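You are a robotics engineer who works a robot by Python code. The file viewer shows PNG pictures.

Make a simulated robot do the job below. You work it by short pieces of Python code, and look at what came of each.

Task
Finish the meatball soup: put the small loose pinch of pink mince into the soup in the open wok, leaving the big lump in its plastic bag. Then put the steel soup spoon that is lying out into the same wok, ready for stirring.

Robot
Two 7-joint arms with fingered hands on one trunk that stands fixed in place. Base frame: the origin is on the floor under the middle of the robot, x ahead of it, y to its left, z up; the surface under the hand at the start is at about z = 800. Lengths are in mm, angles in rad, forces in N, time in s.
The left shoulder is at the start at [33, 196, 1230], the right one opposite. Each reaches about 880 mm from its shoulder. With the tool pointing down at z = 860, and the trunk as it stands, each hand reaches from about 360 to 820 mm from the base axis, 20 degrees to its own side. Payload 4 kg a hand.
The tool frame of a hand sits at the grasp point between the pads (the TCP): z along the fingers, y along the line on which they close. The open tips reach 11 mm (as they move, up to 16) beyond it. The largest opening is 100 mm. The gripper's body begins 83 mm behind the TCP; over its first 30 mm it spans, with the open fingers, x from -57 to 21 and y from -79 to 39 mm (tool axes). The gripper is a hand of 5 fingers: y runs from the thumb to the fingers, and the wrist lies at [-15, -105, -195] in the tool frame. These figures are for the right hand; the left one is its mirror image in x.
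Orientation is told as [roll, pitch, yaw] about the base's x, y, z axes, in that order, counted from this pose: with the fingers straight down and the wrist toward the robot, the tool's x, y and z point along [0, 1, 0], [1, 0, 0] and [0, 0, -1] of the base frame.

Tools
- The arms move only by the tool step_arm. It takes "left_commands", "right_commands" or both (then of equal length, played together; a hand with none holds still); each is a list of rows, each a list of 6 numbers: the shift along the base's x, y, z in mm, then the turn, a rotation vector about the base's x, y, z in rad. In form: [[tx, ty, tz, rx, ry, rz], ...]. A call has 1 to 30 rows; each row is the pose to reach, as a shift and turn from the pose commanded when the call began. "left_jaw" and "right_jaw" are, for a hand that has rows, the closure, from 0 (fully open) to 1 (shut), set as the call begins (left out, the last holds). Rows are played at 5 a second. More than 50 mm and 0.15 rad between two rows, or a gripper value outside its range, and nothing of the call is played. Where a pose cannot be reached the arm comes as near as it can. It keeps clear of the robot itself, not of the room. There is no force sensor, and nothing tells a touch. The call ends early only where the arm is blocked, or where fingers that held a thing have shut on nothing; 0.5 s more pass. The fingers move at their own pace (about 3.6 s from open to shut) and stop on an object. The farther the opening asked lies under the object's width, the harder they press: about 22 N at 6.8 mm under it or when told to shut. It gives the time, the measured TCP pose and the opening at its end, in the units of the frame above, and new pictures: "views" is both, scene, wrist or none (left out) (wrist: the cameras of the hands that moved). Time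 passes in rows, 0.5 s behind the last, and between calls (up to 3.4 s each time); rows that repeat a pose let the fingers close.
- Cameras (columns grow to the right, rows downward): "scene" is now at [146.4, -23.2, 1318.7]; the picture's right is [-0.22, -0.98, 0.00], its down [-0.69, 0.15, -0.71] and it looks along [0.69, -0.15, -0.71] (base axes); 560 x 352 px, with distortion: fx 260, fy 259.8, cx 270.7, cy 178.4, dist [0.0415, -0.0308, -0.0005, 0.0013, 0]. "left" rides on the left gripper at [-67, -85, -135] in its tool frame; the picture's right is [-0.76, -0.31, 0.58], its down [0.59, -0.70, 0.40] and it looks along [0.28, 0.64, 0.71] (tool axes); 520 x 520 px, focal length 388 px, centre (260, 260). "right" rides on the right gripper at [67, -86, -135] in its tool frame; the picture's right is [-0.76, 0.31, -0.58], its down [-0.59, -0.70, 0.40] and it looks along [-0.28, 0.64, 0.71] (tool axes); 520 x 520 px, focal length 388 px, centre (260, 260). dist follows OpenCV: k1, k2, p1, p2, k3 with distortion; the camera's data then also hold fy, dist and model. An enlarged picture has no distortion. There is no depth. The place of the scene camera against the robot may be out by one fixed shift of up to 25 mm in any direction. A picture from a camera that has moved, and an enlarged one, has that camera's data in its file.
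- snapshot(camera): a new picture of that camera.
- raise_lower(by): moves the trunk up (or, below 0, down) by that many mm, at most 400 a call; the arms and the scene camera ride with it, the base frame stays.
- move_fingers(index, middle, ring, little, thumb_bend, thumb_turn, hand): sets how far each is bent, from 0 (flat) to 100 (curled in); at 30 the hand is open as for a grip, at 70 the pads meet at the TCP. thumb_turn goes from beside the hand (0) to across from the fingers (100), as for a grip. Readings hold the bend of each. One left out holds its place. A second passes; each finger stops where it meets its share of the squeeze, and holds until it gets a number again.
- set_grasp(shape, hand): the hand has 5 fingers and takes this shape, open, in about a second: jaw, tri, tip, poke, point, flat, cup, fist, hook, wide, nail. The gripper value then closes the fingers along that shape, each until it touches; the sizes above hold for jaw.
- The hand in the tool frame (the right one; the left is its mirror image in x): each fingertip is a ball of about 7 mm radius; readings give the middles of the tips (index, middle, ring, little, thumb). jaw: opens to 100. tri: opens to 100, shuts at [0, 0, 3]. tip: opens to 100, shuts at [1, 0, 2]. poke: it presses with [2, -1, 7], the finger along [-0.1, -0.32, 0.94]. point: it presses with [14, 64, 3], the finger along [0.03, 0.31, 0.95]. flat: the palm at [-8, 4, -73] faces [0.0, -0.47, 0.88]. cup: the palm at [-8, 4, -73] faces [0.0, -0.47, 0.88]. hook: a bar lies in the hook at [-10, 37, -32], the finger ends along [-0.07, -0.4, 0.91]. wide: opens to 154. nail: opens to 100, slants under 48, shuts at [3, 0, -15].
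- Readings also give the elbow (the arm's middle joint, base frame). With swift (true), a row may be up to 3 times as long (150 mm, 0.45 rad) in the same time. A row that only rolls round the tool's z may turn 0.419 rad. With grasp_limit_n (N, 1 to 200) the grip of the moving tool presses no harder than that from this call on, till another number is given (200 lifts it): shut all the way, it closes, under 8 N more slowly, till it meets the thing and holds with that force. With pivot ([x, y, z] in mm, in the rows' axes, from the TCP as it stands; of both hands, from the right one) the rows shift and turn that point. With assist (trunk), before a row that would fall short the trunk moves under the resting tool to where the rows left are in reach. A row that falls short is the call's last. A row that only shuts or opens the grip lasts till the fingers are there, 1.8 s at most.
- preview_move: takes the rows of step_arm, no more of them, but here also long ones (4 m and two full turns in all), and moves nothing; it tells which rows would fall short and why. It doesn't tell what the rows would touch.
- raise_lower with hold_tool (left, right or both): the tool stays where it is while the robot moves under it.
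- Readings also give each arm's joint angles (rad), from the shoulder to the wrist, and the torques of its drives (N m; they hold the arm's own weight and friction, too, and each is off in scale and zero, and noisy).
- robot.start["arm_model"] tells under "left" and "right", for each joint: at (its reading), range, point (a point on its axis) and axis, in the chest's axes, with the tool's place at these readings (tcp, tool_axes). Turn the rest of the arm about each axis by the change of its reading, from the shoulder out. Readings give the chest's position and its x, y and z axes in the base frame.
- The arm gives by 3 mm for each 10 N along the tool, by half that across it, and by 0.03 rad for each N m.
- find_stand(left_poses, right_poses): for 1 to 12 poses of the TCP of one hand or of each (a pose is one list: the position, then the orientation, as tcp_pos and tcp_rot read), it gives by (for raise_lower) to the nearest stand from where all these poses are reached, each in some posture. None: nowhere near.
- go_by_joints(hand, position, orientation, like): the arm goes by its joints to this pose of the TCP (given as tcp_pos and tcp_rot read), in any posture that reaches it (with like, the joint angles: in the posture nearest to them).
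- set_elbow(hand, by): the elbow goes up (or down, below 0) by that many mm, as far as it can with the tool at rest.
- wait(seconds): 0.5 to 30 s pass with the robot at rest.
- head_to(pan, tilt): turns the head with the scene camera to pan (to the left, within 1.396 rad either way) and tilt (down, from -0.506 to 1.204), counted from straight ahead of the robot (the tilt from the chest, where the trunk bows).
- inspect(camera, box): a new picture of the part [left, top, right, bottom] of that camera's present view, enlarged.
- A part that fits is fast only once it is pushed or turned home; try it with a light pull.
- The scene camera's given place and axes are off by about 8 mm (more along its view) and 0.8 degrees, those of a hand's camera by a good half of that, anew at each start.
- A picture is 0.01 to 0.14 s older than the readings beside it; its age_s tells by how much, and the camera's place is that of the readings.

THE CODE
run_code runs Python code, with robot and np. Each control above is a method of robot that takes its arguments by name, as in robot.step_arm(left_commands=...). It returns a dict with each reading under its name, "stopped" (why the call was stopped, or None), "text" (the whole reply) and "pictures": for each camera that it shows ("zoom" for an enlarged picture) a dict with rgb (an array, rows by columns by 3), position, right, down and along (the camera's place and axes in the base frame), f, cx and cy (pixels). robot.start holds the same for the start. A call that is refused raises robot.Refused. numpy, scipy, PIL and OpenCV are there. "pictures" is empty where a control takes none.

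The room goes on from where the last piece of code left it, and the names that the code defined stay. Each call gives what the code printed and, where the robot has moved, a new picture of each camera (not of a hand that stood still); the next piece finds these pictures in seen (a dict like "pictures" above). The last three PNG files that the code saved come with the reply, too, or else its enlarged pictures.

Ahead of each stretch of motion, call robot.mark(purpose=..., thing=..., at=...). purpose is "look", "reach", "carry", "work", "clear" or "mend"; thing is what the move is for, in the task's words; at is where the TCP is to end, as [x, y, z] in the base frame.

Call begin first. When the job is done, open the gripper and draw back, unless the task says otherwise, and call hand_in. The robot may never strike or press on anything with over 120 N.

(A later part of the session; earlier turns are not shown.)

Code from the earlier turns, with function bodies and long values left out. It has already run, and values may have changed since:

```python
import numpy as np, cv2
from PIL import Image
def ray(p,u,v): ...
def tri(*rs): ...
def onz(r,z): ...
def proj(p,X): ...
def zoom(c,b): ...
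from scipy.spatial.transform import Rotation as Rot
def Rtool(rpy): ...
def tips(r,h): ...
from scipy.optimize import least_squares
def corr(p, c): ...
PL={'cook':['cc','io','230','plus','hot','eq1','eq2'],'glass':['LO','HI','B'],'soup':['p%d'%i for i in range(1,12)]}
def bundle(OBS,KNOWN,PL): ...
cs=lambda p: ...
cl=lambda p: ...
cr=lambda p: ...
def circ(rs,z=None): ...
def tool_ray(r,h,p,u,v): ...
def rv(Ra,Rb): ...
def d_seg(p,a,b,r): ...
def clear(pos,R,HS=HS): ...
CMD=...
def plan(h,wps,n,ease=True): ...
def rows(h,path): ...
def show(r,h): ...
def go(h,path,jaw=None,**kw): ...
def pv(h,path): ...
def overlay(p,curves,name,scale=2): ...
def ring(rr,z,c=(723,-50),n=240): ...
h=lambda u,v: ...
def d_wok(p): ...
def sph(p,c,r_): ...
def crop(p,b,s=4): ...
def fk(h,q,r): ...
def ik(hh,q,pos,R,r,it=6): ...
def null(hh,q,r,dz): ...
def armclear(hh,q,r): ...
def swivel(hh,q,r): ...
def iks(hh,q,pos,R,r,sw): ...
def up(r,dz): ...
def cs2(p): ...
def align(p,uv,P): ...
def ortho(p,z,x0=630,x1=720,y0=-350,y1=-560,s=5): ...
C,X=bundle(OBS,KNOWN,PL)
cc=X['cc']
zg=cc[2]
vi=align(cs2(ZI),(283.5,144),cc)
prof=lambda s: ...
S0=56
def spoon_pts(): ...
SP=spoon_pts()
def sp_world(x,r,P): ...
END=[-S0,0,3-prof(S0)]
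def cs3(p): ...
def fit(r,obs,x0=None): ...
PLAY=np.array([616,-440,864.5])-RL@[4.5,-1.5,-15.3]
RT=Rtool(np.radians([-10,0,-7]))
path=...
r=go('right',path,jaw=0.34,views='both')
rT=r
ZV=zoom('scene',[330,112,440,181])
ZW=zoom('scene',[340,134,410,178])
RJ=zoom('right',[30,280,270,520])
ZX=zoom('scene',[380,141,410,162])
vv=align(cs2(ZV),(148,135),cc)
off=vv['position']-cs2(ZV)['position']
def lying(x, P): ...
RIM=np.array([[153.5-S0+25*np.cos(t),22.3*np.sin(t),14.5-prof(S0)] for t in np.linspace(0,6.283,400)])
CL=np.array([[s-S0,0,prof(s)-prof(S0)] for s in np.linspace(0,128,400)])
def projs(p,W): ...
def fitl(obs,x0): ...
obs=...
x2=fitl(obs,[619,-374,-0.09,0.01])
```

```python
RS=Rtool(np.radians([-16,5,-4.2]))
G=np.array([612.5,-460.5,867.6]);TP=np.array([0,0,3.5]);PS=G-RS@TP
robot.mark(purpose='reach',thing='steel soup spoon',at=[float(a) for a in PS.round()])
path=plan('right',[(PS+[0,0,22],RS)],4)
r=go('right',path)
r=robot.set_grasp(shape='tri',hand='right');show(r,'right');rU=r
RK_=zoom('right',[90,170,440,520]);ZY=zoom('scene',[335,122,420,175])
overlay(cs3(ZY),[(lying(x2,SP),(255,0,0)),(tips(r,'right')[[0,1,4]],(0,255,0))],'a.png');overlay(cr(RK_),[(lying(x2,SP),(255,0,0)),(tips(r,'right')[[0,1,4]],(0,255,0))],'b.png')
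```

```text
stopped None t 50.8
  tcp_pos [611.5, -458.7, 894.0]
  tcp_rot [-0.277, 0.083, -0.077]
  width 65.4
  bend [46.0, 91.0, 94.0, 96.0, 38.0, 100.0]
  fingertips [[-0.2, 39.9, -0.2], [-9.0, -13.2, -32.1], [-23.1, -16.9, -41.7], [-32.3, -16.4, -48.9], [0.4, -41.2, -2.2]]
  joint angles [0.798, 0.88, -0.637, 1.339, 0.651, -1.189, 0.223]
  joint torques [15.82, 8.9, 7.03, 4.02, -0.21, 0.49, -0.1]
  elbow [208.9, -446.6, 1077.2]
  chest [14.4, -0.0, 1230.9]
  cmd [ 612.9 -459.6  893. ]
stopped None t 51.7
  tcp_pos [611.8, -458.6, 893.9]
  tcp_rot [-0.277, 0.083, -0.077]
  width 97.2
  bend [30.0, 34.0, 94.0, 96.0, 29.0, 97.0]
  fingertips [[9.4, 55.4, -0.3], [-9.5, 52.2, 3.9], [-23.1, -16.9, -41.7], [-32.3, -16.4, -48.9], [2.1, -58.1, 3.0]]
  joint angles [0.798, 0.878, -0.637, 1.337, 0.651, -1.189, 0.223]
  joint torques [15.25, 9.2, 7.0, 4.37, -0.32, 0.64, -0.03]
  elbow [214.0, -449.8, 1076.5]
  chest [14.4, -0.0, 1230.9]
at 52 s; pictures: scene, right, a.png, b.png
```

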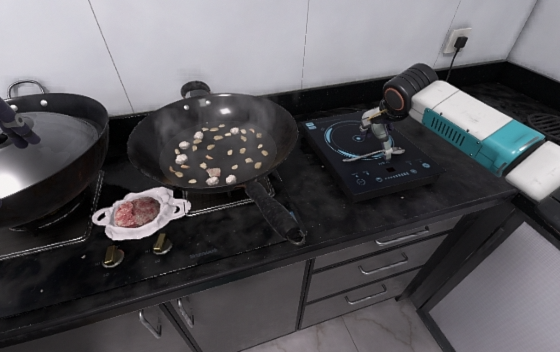

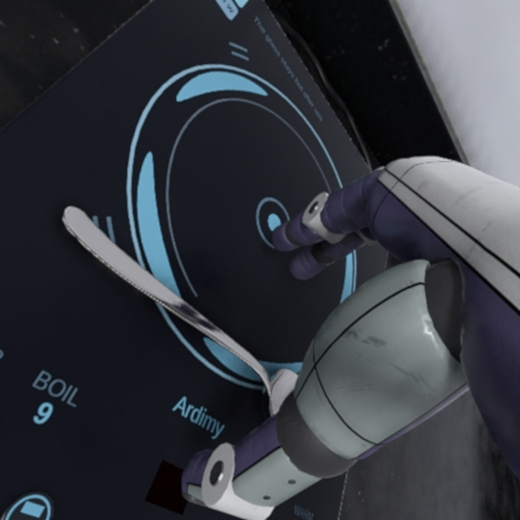

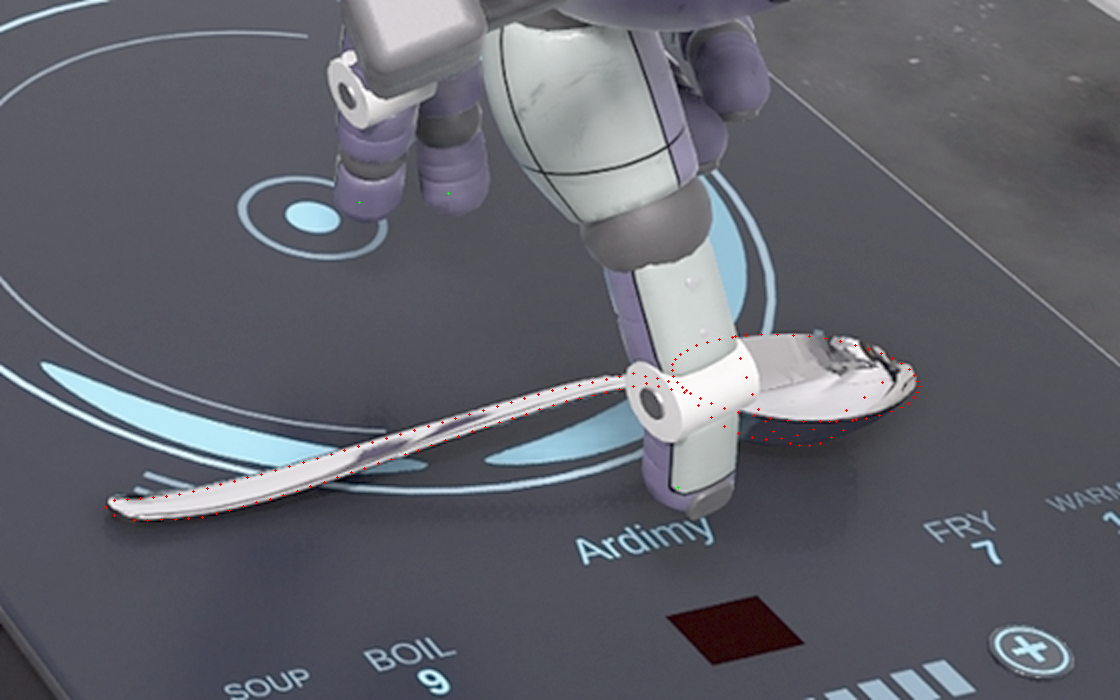

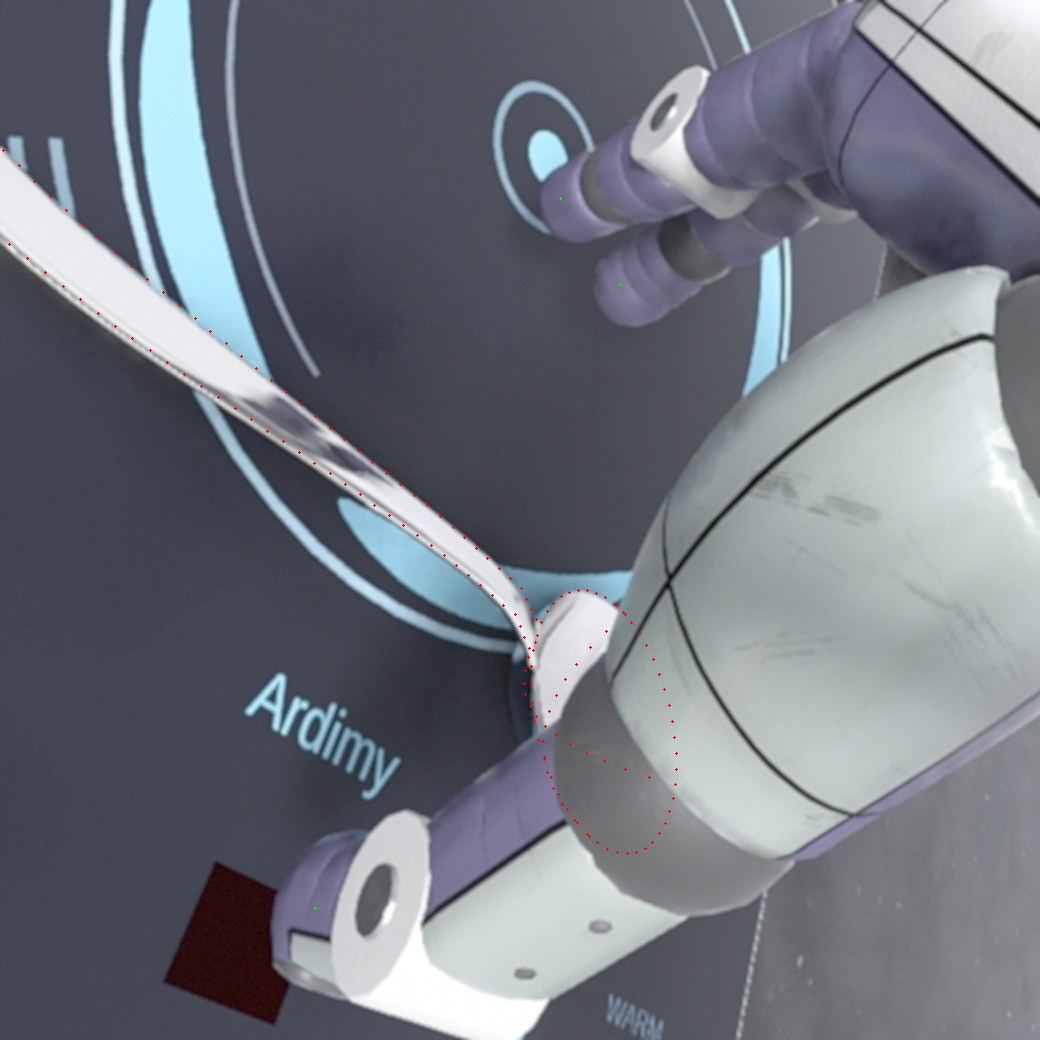

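```python
RS=Rtool(np.radians([-16,8,-4.2]));PS=G-RS@TP
print(RS[:,0].round(3))
# keep the finger row along the handle
a=lying(x2,[[94-S0,0,prof(94)-prof(S0)]])[0]-lying(x2,[[77-S0,0,prof(77)-prof(S0)]])[0];a/=np.linalg.norm(a)
best=min(np.arange(-12,4,0.2),key=lambda yw:abs(Rtool(np.radians([-16,8,yw]))[:,1]@a));print(best)
RS=Rtool(np.radians([-16,8,best]));PS=G-RS@TP
path=plan('right',[(PS,RS)],7)
r=go('right',path,jaw=0.8,grasp_limit_n=10);rV=r;print(tips(r,'right')[[0,1,4]])
RL_=zoom('right',[170,220,400,450])
overlay(cr(RL_),[(lying(x2,SP),(255,0,0)),(tips(r,'right')[[0,1,4]],(0,255,0))],'b.png')
```

```text
[ 0.032  0.961 -0.273]
-5.600000000000023
stopped None t 53.6
  tcp_pos [613.0, -458.8, 871.3]
  tcp_rot [-0.278, 0.14, -0.099]
  width 21.5
  bend [62.0, 63.0, 94.0, 96.0, 60.0, 100.0]
  fingertips [[9.3, 16.4, 3.9], [-9.2, 17.1, 4.0], [-23.1, -16.9, -41.7], [-32.3, -16.4, -48.9], [0.7, -21.4, 3.8]]
  joint angles [0.819, 0.833, -0.658, 1.25, 0.642, -1.201, 0.202]
  joint torques [15.55, 9.27, 6.73, 4.55, -0.36, 0.46, 0.0]
  elbow [220.9, -434.2, 1073.4]
  chest [14.4, -0.0, 1230.9]
  cmd [ 613.1 -459.6  870.9]
[[ 629.06298229 -452.48406363  862.77066546]
 [ 628.68336069 -470.3511873   867.60510225]
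 [ 591.34251126 -457.02041653  870.4776472 ]]
at 54 s; pictures: scene, right, b.png
```

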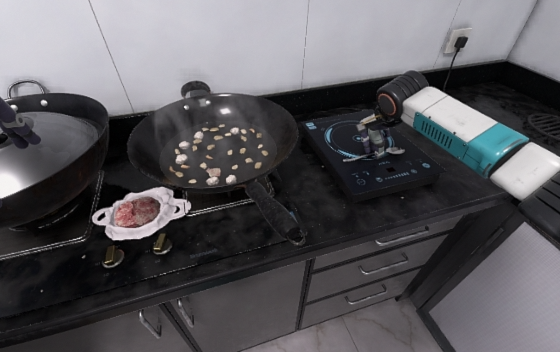

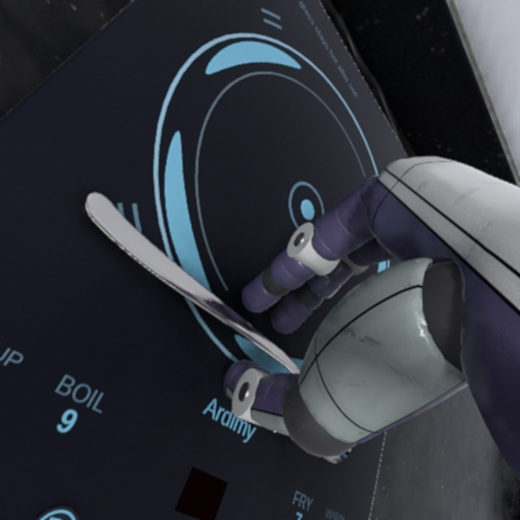

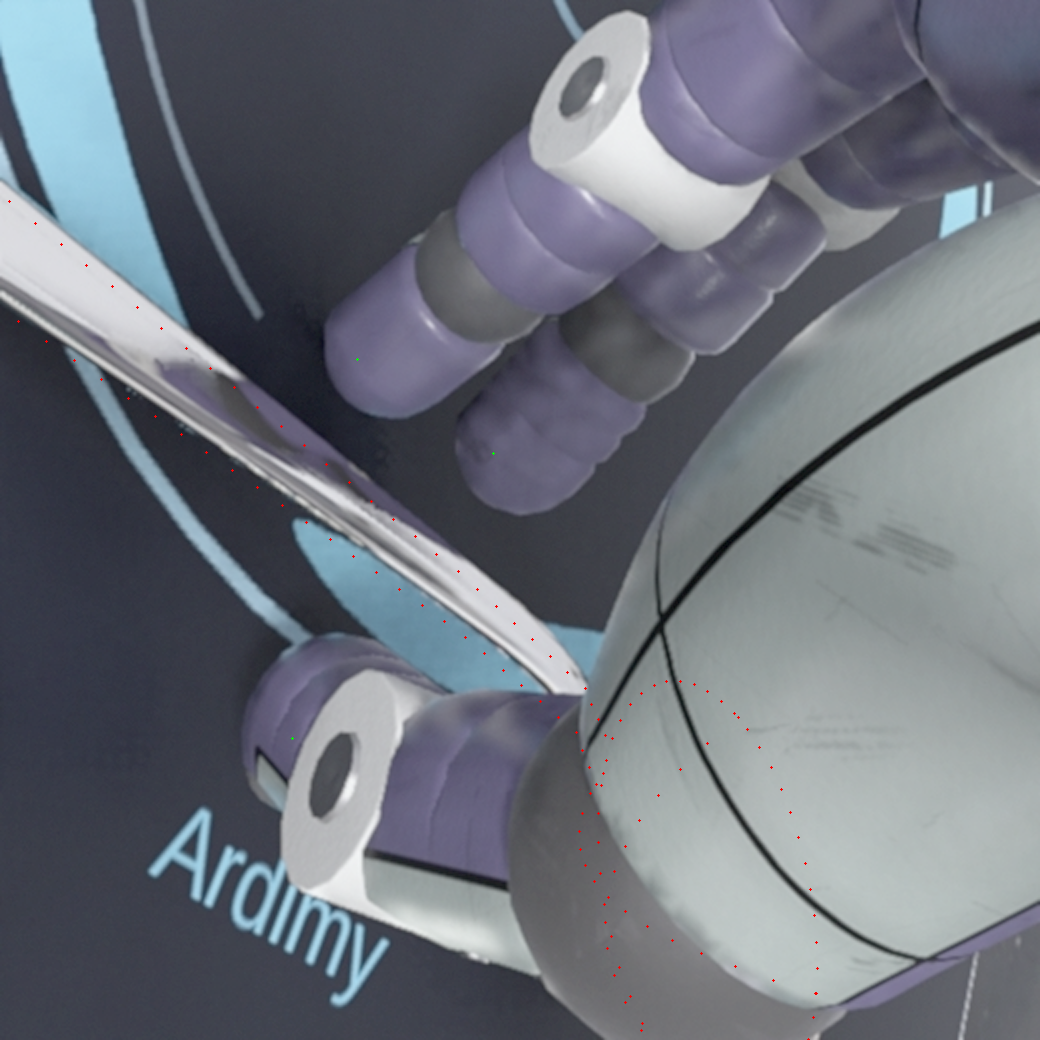

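```python
PS2=PS+[2.3,0,-0.3]
r=go('right',[(PS2,RS)]*5,jaw=1.0,grasp_limit_n=6,views='both');rW=r;print(tips(r,'right')[[0,1,4]])
RM=zoom('right',[170,220,400,450]);ZZ=zoom('scene',[335,122,420,175])
```

```text
stopped None t 55.1
  tcp_pos [614.7, -457.7, 870.8]
  tcp_rot [-0.278, 0.14, -0.097]
  width 0.1
  bend [70.0, 70.0, 95.0, 98.0, 69.0, 100.0]
  fingertips [[7.8, 7.2, 2.2], [-8.7, 6.4, 4.7], [-22.2, -17.2, -43.9], [-32.4, -17.1, -52.0], [0.0, -10.3, 3.3]]
  joint angles [0.824, 0.827, -0.66, 1.243, 0.641, -1.201, 0.199]
  joint torques [15.25, 8.61, 6.09, 3.97, -0.19, 0.4, -0.02]
  elbow [223.7, -434.3, 1072.8]
  chest [14.5, 0.1, 1230.9]
  cmd [ 615.4 -459.6  870.6]
[[ 621.87286003 -451.46860825  865.58082039]
 [ 619.77634117 -467.89536901  867.7958011 ]
 [ 604.02028091 -457.5707121   869.09504112]]
at 55 s; pictures: scene, right, 144_zoom.png, 145_zoom.png
```

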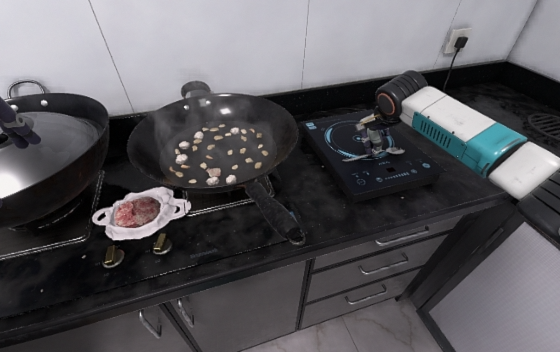

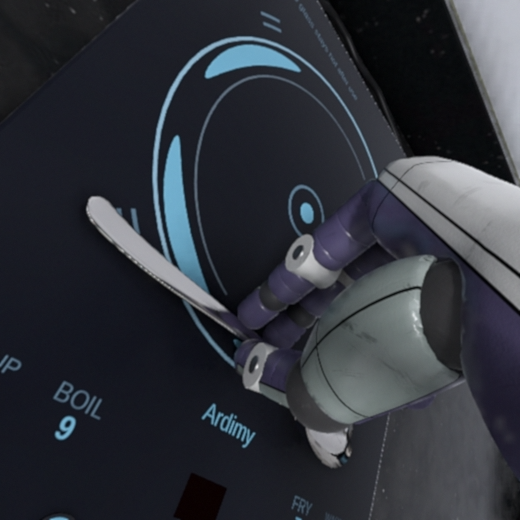

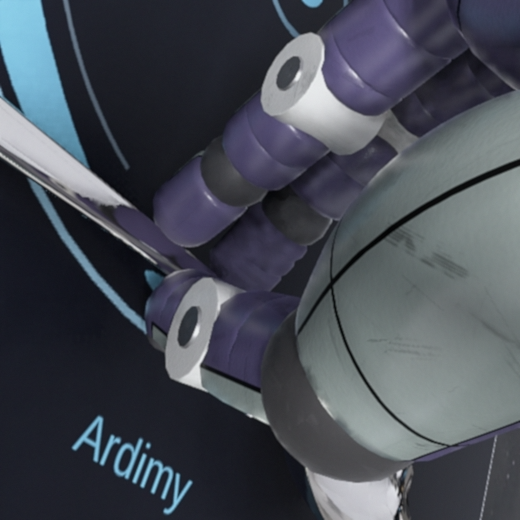

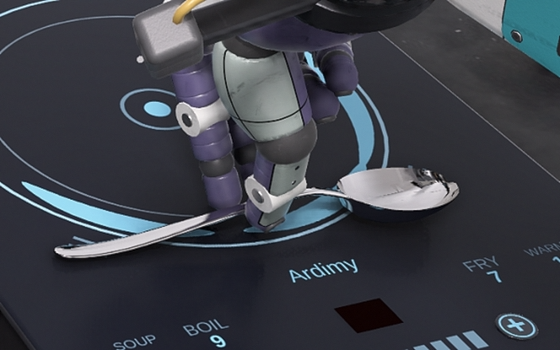

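```python
RN=zoom('right',[205,280,305,380]);ZA2=zoom('scene',[358,138,398,163])
overlay(cr(RN),[(lying(x2,SP),(255,0,0)),(tips(r,'right')[[0,1,4]],(0,255,0))],'a.png');overlay(cs3(ZA2),[(lying(x2,SP),(255,0,0)),(tips(r,'right')[[0,1,4]],(0,255,0))],'b.png')
print(robot.snapshot(camera='right')['text'])
```

```text
taken
at 55 s; pictures: a.png, b.png
```

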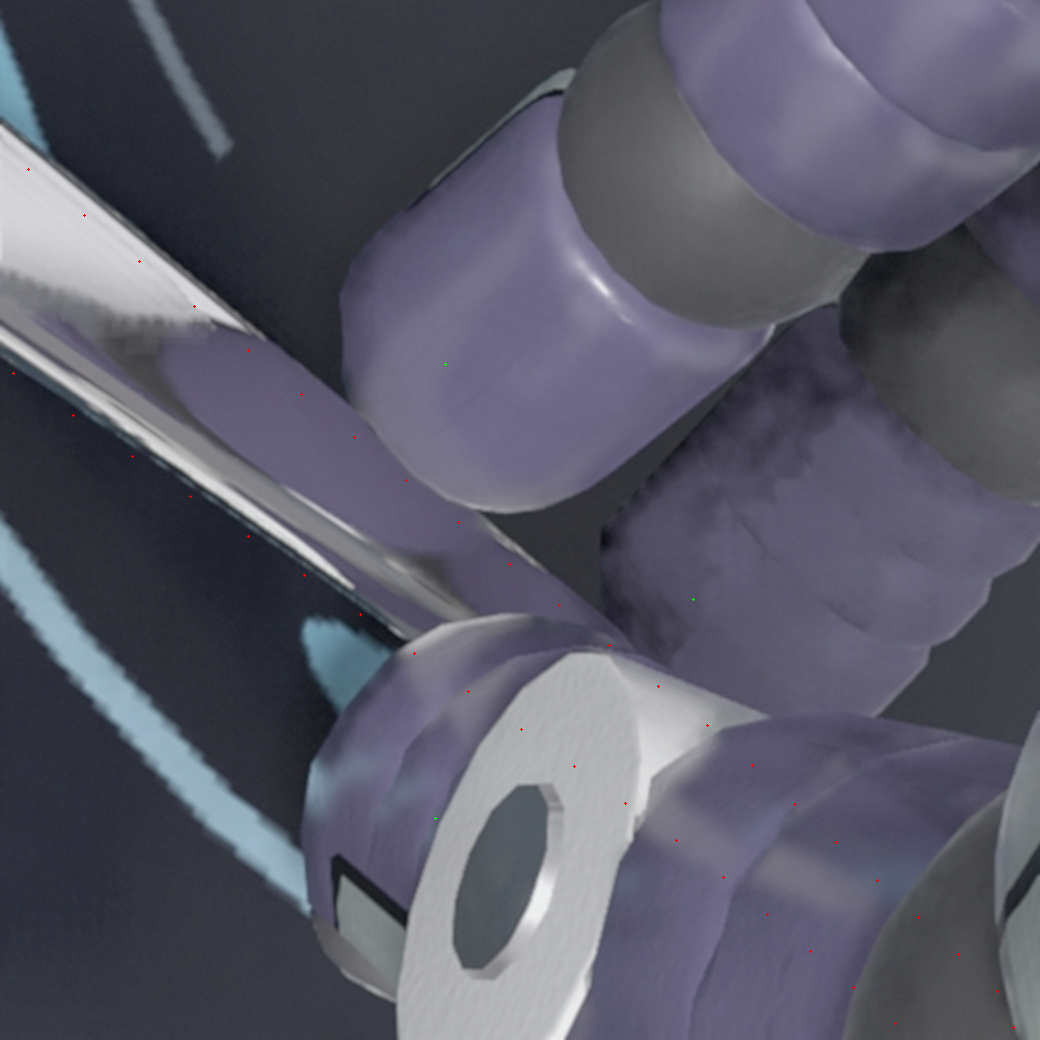

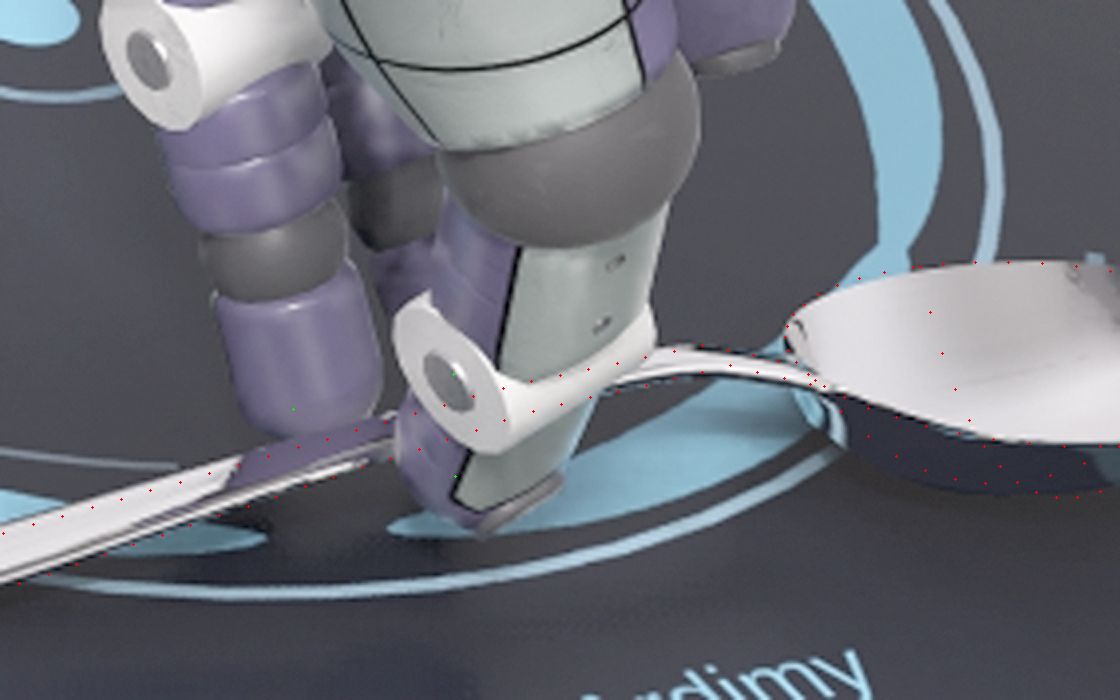

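```python
PS3=PS2+[0.3,-0.8,-4.0]
robot.mark(purpose='mend',thing='steel soup spoon',at=[float(a) for a in PS3.round()])
r=go('right',[(PS2,RS),(PS2+(PS3-PS2)*0.5,RS),(PS3,RS)],jaw=0.87);print(tips(r,'right')[[0,1,4]])
r=go('right',[(PS3,RS)]*3,jaw=1.0,grasp_limit_n=6,views='both');rX=r;print(tips(r,'right')[[0,1,4]])
RN=zoom('right',[205,280,305,380]);ZA2=zoom('scene',[358,138,398,163])
overlay(cr(RN),[(lying(x2,SP),(255,0,0)),(tips(r,'right')[[0,1,4]],(0,255,0))],'a.png');overlay(cs3(ZA2),[(lying(x2,SP),(255,0,0)),(tips(r,'right')[[0,1,4]],(0,255,0))],'b.png')
```

```text
stopped None t 57.0
  tcp_pos [614.5, -460.2, 867.7]
  tcp_rot [-0.278, 0.138, -0.099]
  width 13.5
  bend [65.0, 64.0, 94.0, 96.0, 64.0, 100.0]
  fingertips [[9.3, 13.1, 2.7], [-7.8, 13.3, 3.7], [-24.8, -16.8, -41.4], [-32.7, -15.3, -49.2], [0.3, -15.1, 1.9]]
  joint angles [0.82, 0.824, -0.66, 1.229, 0.639, -1.189, 0.195]
  joint torques [14.91, 7.65, 5.94, 3.63, -0.2, 0.38, -0.1]
  elbow [224.0, -435.2, 1069.4]
  chest [14.3, -0.0, 1230.9]
  cmd [ 615.7 -460.4  866.6]
[[ 627.51781363 -453.25066312  860.79831578]
 [ 626.57333176 -469.95701417  864.46652902]
 [ 599.33239186 -458.92756879  867.88596288]]
stopped None t 58.7
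  tcp_pos [614.9, -461.0, 865.3]
  tcp_rot [-0.278, 0.14, -0.099]
  width 1.5
  bend [71.0, 71.0, 99.0, 100.0, 69.0, 100.0]
  fingertips [[9.2, 4.7, 2.5], [-9.4, 4.1, 2.8], [-23.2, -19.0, -50.4], [-31.6, -17.6, -58.1], [0.2, -6.4, 1.9]]
  joint angles [0.82, 0.824, -0.658, 1.227, 0.639, -1.189, 0.195]
  joint torques [16.31, 9.53, 7.02, 4.15, -0.29, 0.6, -0.08]
  elbow [223.8, -432.2, 1069.1]
  chest [14.1, -0.1, 1230.9]
  cmd [ 615.7 -460.4  866.6]
[[ 619.65340426 -453.2712802   859.76357171]
 [ 617.95498085 -471.15920474  864.61614977]
 [ 608.29979509 -460.67515739  864.3295504 ]]
at 59 s; pictures: scene, right, a.png, b.png
```

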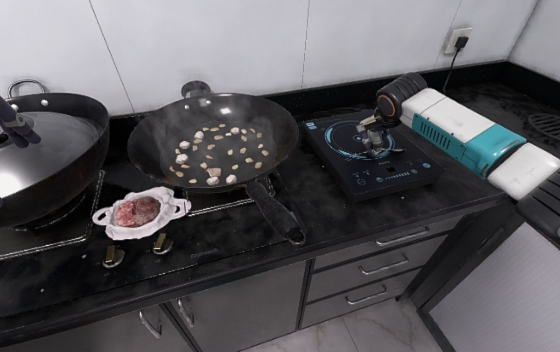

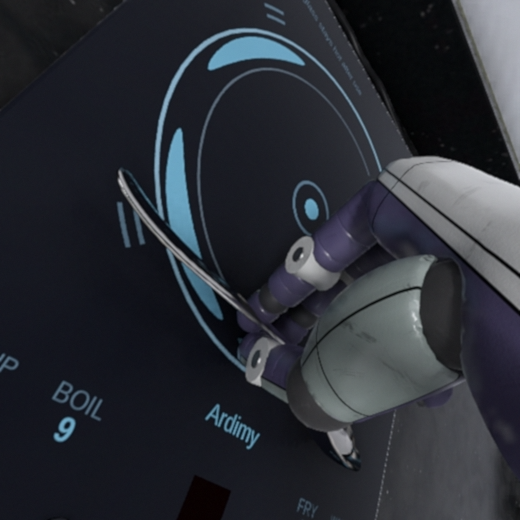

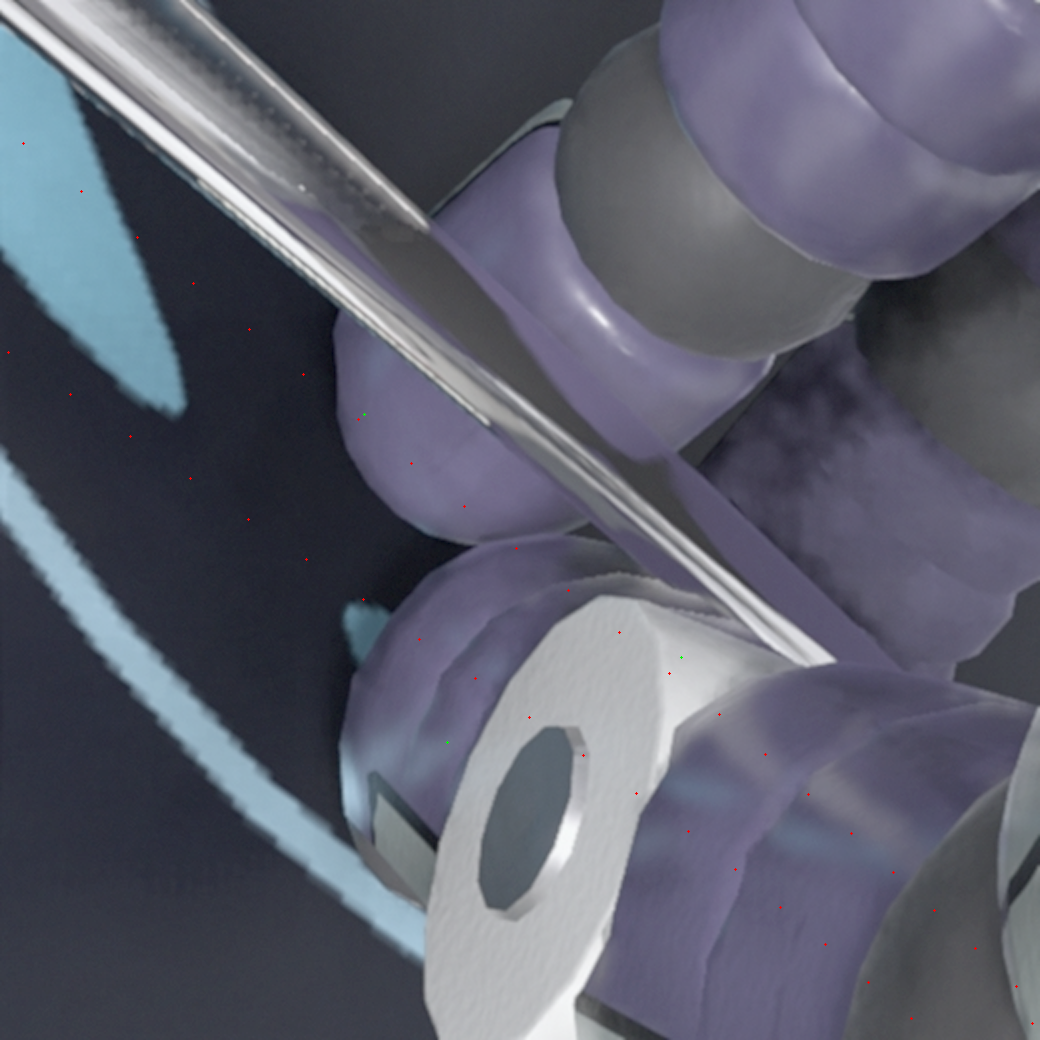

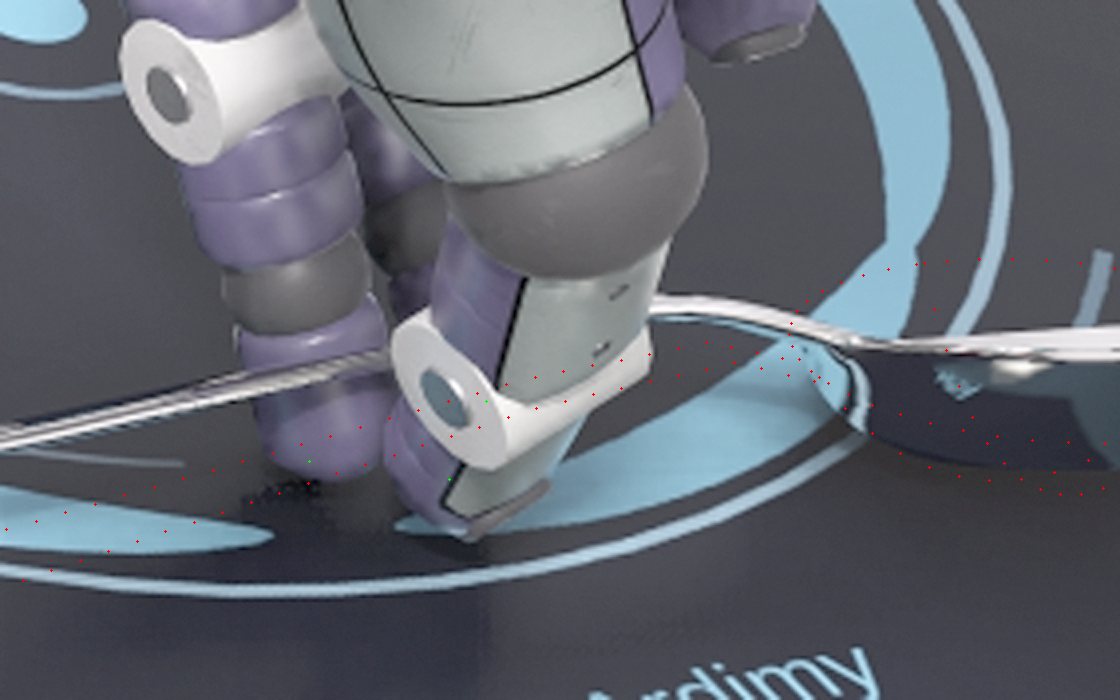

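```python
PS4=PS2+[4,-1.5,-1.2]
r=go('right',[(PS3+(PS4-PS3)*t,RS) for t in (0.4,0.75,1,1)],jaw=0.62,views='both');rY=r;print(tips(r,'right')[[0,1,4]])
RO=zoom('right',[70,150,420,500]);ZB2=zoom('scene',[335,126,415,176])
overlay(cs3(ZB2),[(lying(x2,SP),(255,0,0)),(tips(r,'right')[[0,1,4]],(0,255,0)),([X[k] for k in PL['cook']],(255,255,0))],'a.png');overlay(cr(RO),[(lying(x2,SP),(255,0,0)),(tips(r,'right')[[0,1,4]],(0,255,0)),([X[k] for k in PL['cook']],(255,255,0))],'b.png')
```

```text
stopped None t 60.0
  tcp_pos [618.1, -460.8, 870.0]
  tcp_rot [-0.278, 0.138, -0.099]
  width 25.5
  bend [55.0, 57.0, 96.0, 98.0, 56.0, 100.0]
  fingertips [[8.4, 23.4, 5.1], [-8.7, 24.2, 3.6], [-23.0, -18.3, -45.1], [-32.9, -15.8, -52.4], [0.8, -25.7, 2.6]]
  joint angles [0.834, 0.815, -0.66, 1.213, 0.639, -1.19, 0.185]
  joint torques [15.88, 8.9, 6.28, 4.46, -0.21, 0.44, 0.03]
  elbow [226.4, -431.0, 1072.7]
  chest [14.2, 0.1, 1230.9]
  cmd [ 619.4 -461.1  869.4]
[[ 640.83719064 -456.34762155  859.64015019]
 [ 640.8809888  -472.46267483  865.60698682]
 [ 592.40218246 -458.19153824  870.84148735]]
at 60 s; pictures: scene, right, a.png, b.png
```

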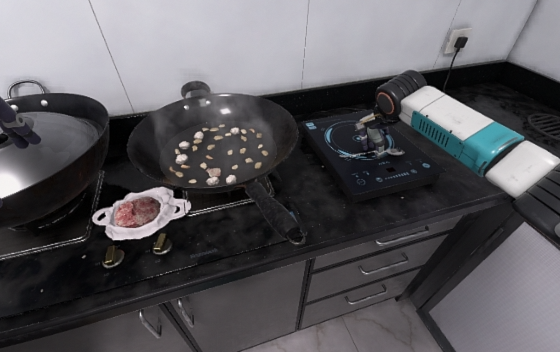

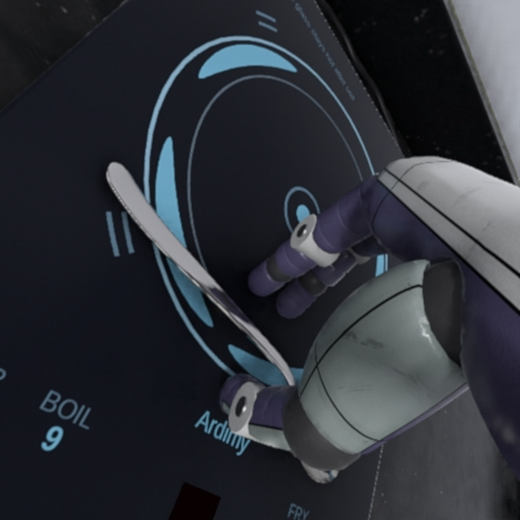

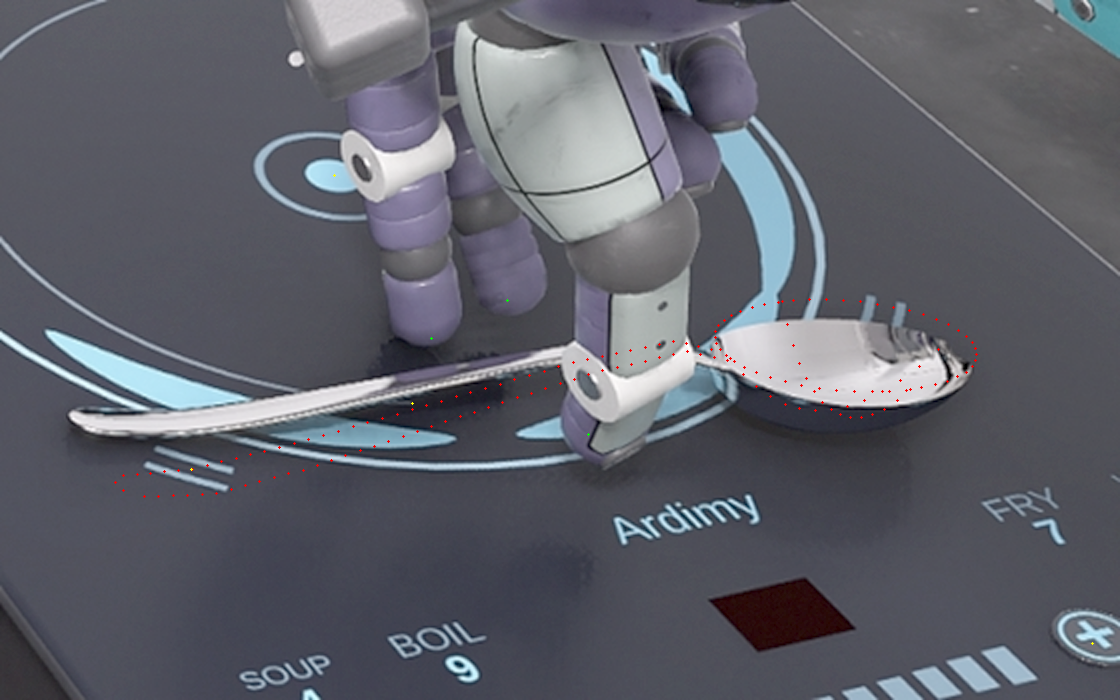

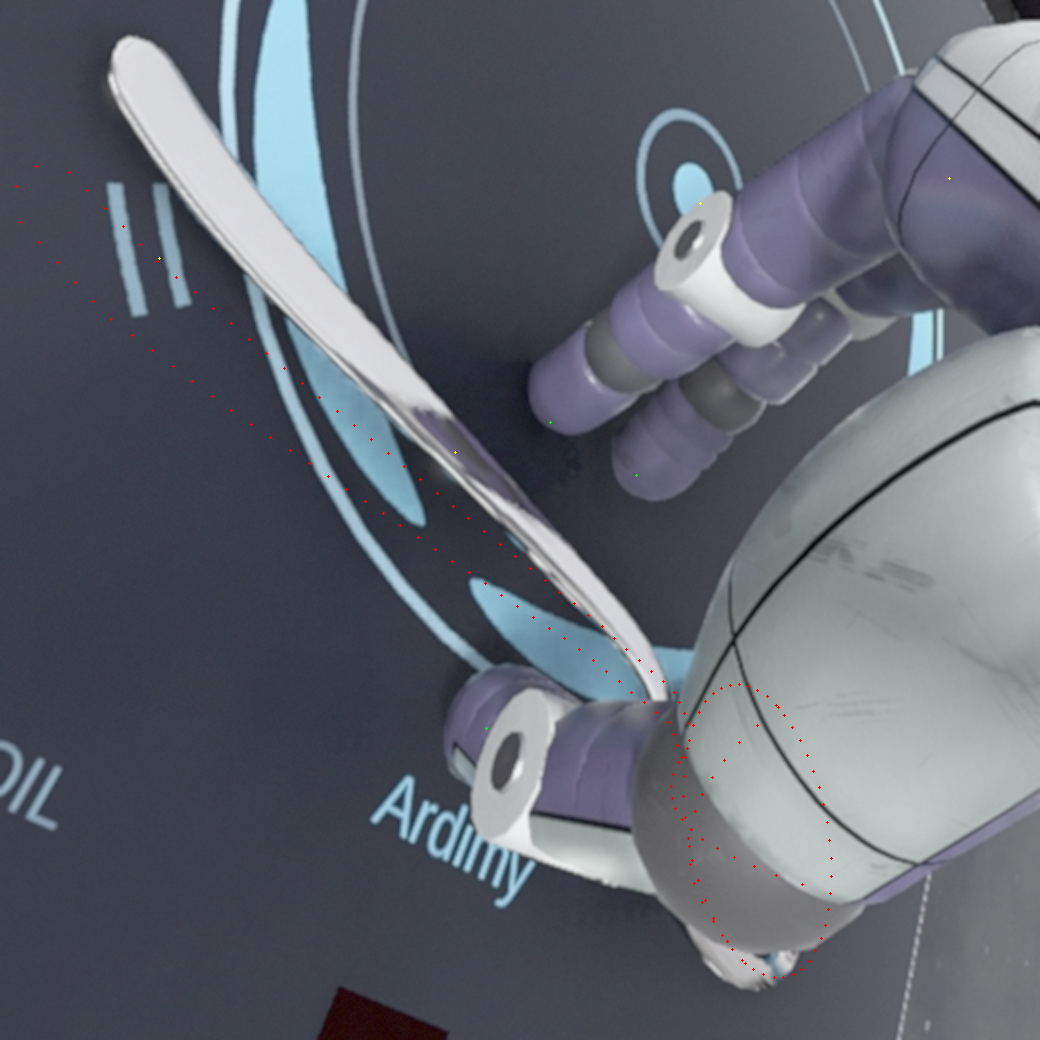

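```python
H=lambda L:[h(*q) for q in L]
vro=align(cr(RO),h(149,248),X['eq1']);print(vro['position']-cr(RO)['position'])
obs=[(cs3(ZB2),RIM,H([(713,345),(810,319),(972,370),(850,405),(770,391),(910,329)])),(cs3(ZB2),CL,H([(130,425),(250,412),(380,388),(480,369),(550,357)])),(cs3(ZB2),[END],H([(69,416)])),(vro,[END],H([(120,42)])),(vro,CL,H([(190,162),(300,293),(420,413),(520,515),(600,600)]))]
x3=fitl(obs,[640,-374,-0.25,-0.2])
cl_=lambda x,s:lying(x,[[s-S0,0,prof(s)-prof(S0)]])[0]
print([cl_(x3,s).round(1) for s in (81,90,99)])
a=cl_(x3,97)-cl_(x3,81);a/=np.linalg.norm(a)
best=min(np.arange(-25,4,0.2),key=lambda yw:abs(Rtool(np.radians([-15,9,yw]))[:,1]@a));print(best)
RS5=Rtool(np.radians([-15,9,best]))
print('first try, handle in tool frame',RS.T@(cl_(x2,87)-PS2),'second',RS.T@(cl_(x2,87)-PS3))
PS5=cl_(x3,91)-RS5@[0,-2,1.4];print(PS5,PS4)
pv('right',[(PS5,RS5)])
```

```text
[-0.22956838 -1.77975862 -0.00782985]
[ 640.3 -374.3] [-14.3 -14. ] [0.7 0.4 0.2 0.1 0.2 0.8 0.1 0.2 0.1 0.  0.2 1.  0.3 0.6 0.7 0.1 0.4 0.7]
[array([ 620.7, -452.9,  867.1]), array([ 618.5, -461.6,  868.9]), array([ 616.4, -470.3,  870.5])]
-15.600000000000033
first try, handle in tool frame [-0.42517779 -2.41192528  2.91887942] second [-0.76535072 -3.34158685 -1.04974903]
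[ 620.50828532 -462.8063326   870.12078738] [ 619.36014272 -461.08556537  869.43167367]
every row is in reach
right fingertips at the last pose, as now bent (base frame): [[646.0, -462.0, 859.0], [642.0, -479.0, 864.0], [607.0, -472.0, 919.0], [608.0, -479.0, 929.0], [593.0, -456.0, 871.0]]
at 60 s; pictures: scene
```

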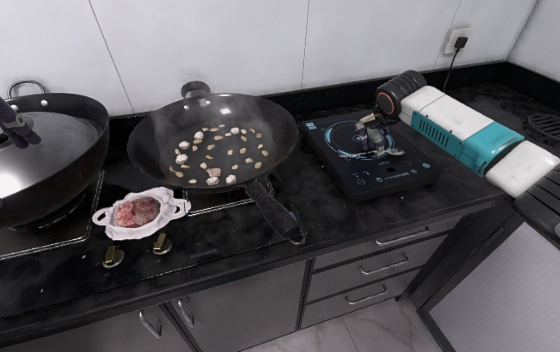

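```python
PS5=cl_(x3,91)-RS5@[0,-1.7,1.8]
robot.mark(purpose='reach',thing='steel soup spoon',at=[float(a) for a in PS5.round()])
path=plan('right',[(PS5,RS5)],3,ease=False)+[(PS5,RS5)]*6
r=go('right',path,jaw=1.0,grasp_limit_n=6,views='both');rZ=r;print(tips(r,'right')[[0,1,4]])
RN=zoom('right',[205,280,305,380]);ZA2=zoom('scene',[355,136,410,170])
overlay(cr(RN),[(lying(x3,SP),(255,0,0)),(tips(r,'right')[[0,1,4]],(0,255,0))],'a.png');overlay(cs3(ZA2),[(lying(x3,SP),(255,0,0)),(tips(r,'right')[[0,1,4]],(0,255,0))],'b.png')
```

```text
stopped None t 62.5
  tcp_pos [620.2, -463.7, 871.1]
  tcp_rot [-0.265, 0.155, -0.276]
  width 6.1
  bend [68.0, 70.0, 94.0, 96.0, 66.0, 100.0]
  fingertips [[9.1, 9.2, 2.8], [-8.8, 7.3, 2.8], [-24.0, -16.3, -40.9], [-32.6, -15.5, -48.7], [-0.1, -12.5, 1.7]]
  joint angles [0.866, 0.77, -0.654, 1.162, 0.562, -1.274, 0.34]
  joint torques [16.95, 7.91, 6.08, 4.29, -0.4, 0.38, -0.09]
  elbow [240.1, -421.4, 1072.3]
  chest [14.4, -0.0, 1230.9]
  cmd [ 620.3 -462.6  870.5]
[[ 630.38370888 -458.21870934  864.6550387 ]
 [ 624.56626354 -474.52572649  869.58033274]
 [ 607.92982797 -460.78780247  871.4346399 ]]
at 63 s; pictures: scene, right, a.png, b.png
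```

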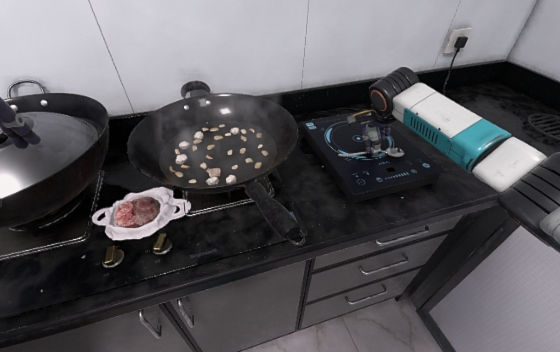

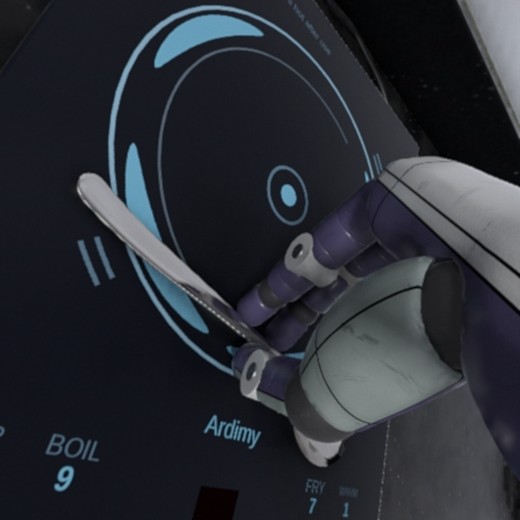

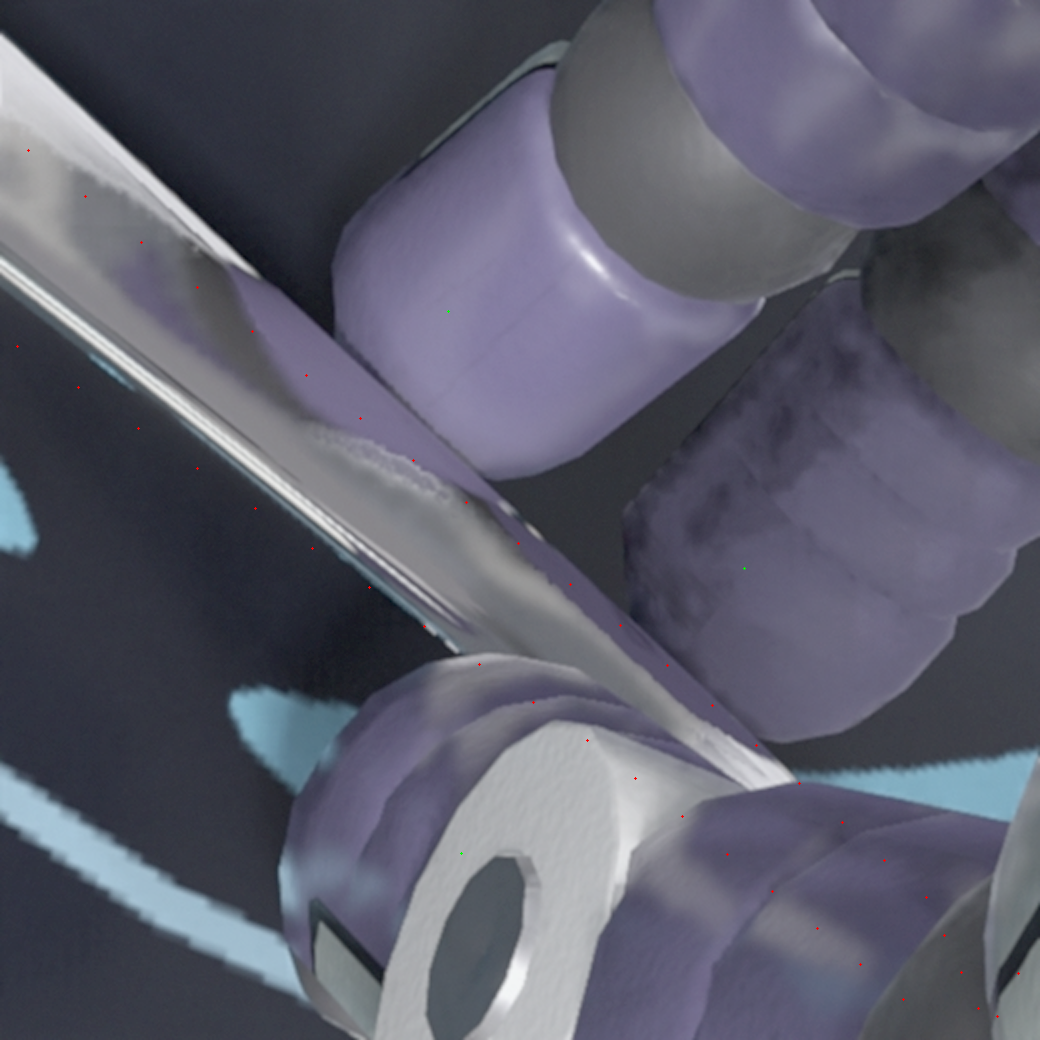

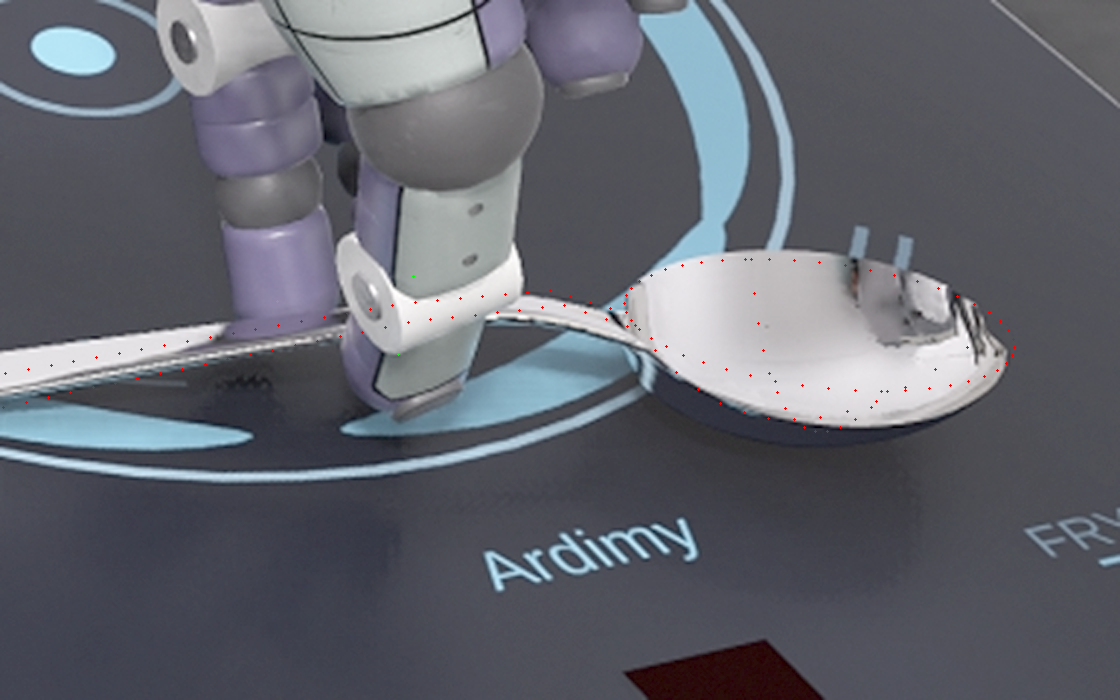

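```python
robot.mark(purpose='carry',thing='steel soup spoon',at=[705,90,915])
path=[(PS5+[0,0,z],RS5) for z in (2,7,14,22,28)]
r=go('right',path,views='both');r1=r;print(tips(r,'right')[[0,1,4]])
RN=zoom('right',[205,280,305,380]);ZA3=zoom('scene',[330,115,420,171])
```

```text
stopped stopped in row 5 (right hand): the held thing left the tool; the commanded pose is now the measured one t 64.8
  tcp_pos [619.8, -463.6, 899.2]
  tcp_rot [-0.265, 0.155, -0.276]
  width 0.2
  bend [71.0, 71.0, 96.0, 98.0, 70.0, 100.0]
  fingertips [[7.9, 5.5, 2.7], [-9.1, 3.7, 3.9], [-22.9, -17.5, -43.9], [-33.2, -16.6, -53.0], [0.4, -5.2, 2.6]]
  joint angles [0.894, 0.789, -0.641, 1.203, 0.576, -1.335, 0.332]
  joint torques [16.28, 8.41, 6.4, 4.45, -0.33, 0.44, -0.02]
  elbow [242.3, -425.8, 1080.5]
  chest [14.0, -0.2, 1230.9]
  cmd [ 620.3 -462.6  898.5]
[[ 626.21898122 -458.22887585  893.73212057]
 [ 620.44061179 -473.97086489  897.26485714]
 [ 614.3881367  -462.37373414  897.42011022]]
at 65 s; pictures: scene, right, 166_zoom.png, 167_zoom.png
```

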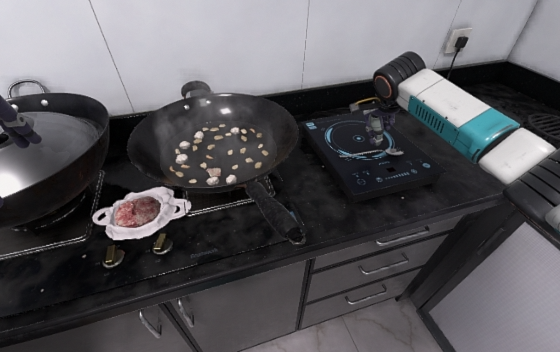

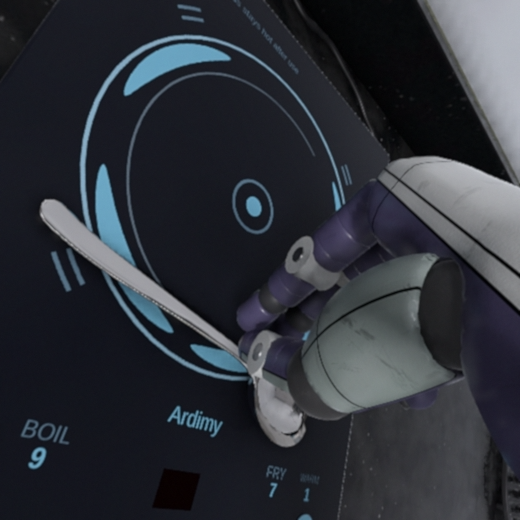

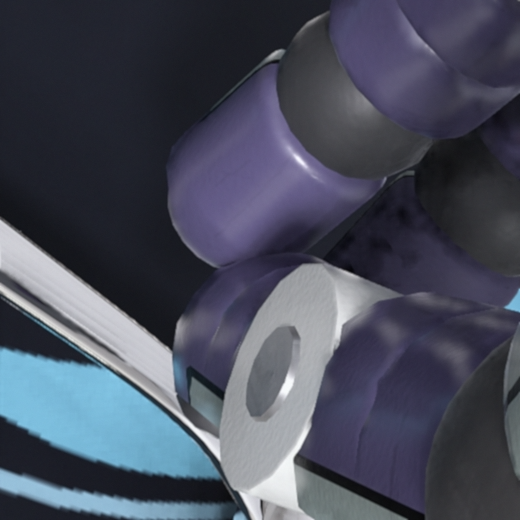

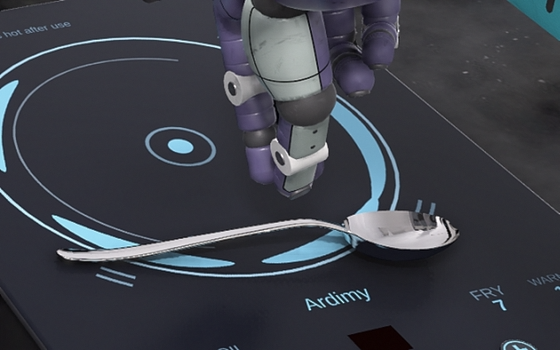

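```python
CMD['right']=(np.array(r1['right_tcp_pos']),Rtool(r1['right_tcp_rot']))
RO=zoom('right',[20,150,370,500]);ZB2=zoom('scene',[335,126,415,176])
overlay(cs3(ZB2),[(lying(x3,SP),(255,0,0)),([X[k] for k in PL['cook']],(255,255,0))],'a.png');overlay(cr(RO),[(lying(x3,SP),(255,0,0)),([X[k] for k in PL['cook']],(255,255,0))],'b.png')
RP=zoom('right',[25,185,125,285]);Image.fromarray(RP['rgb']).save('c.png')
```

```text
at 65 s; pictures: a.png, b.png, c.png
```

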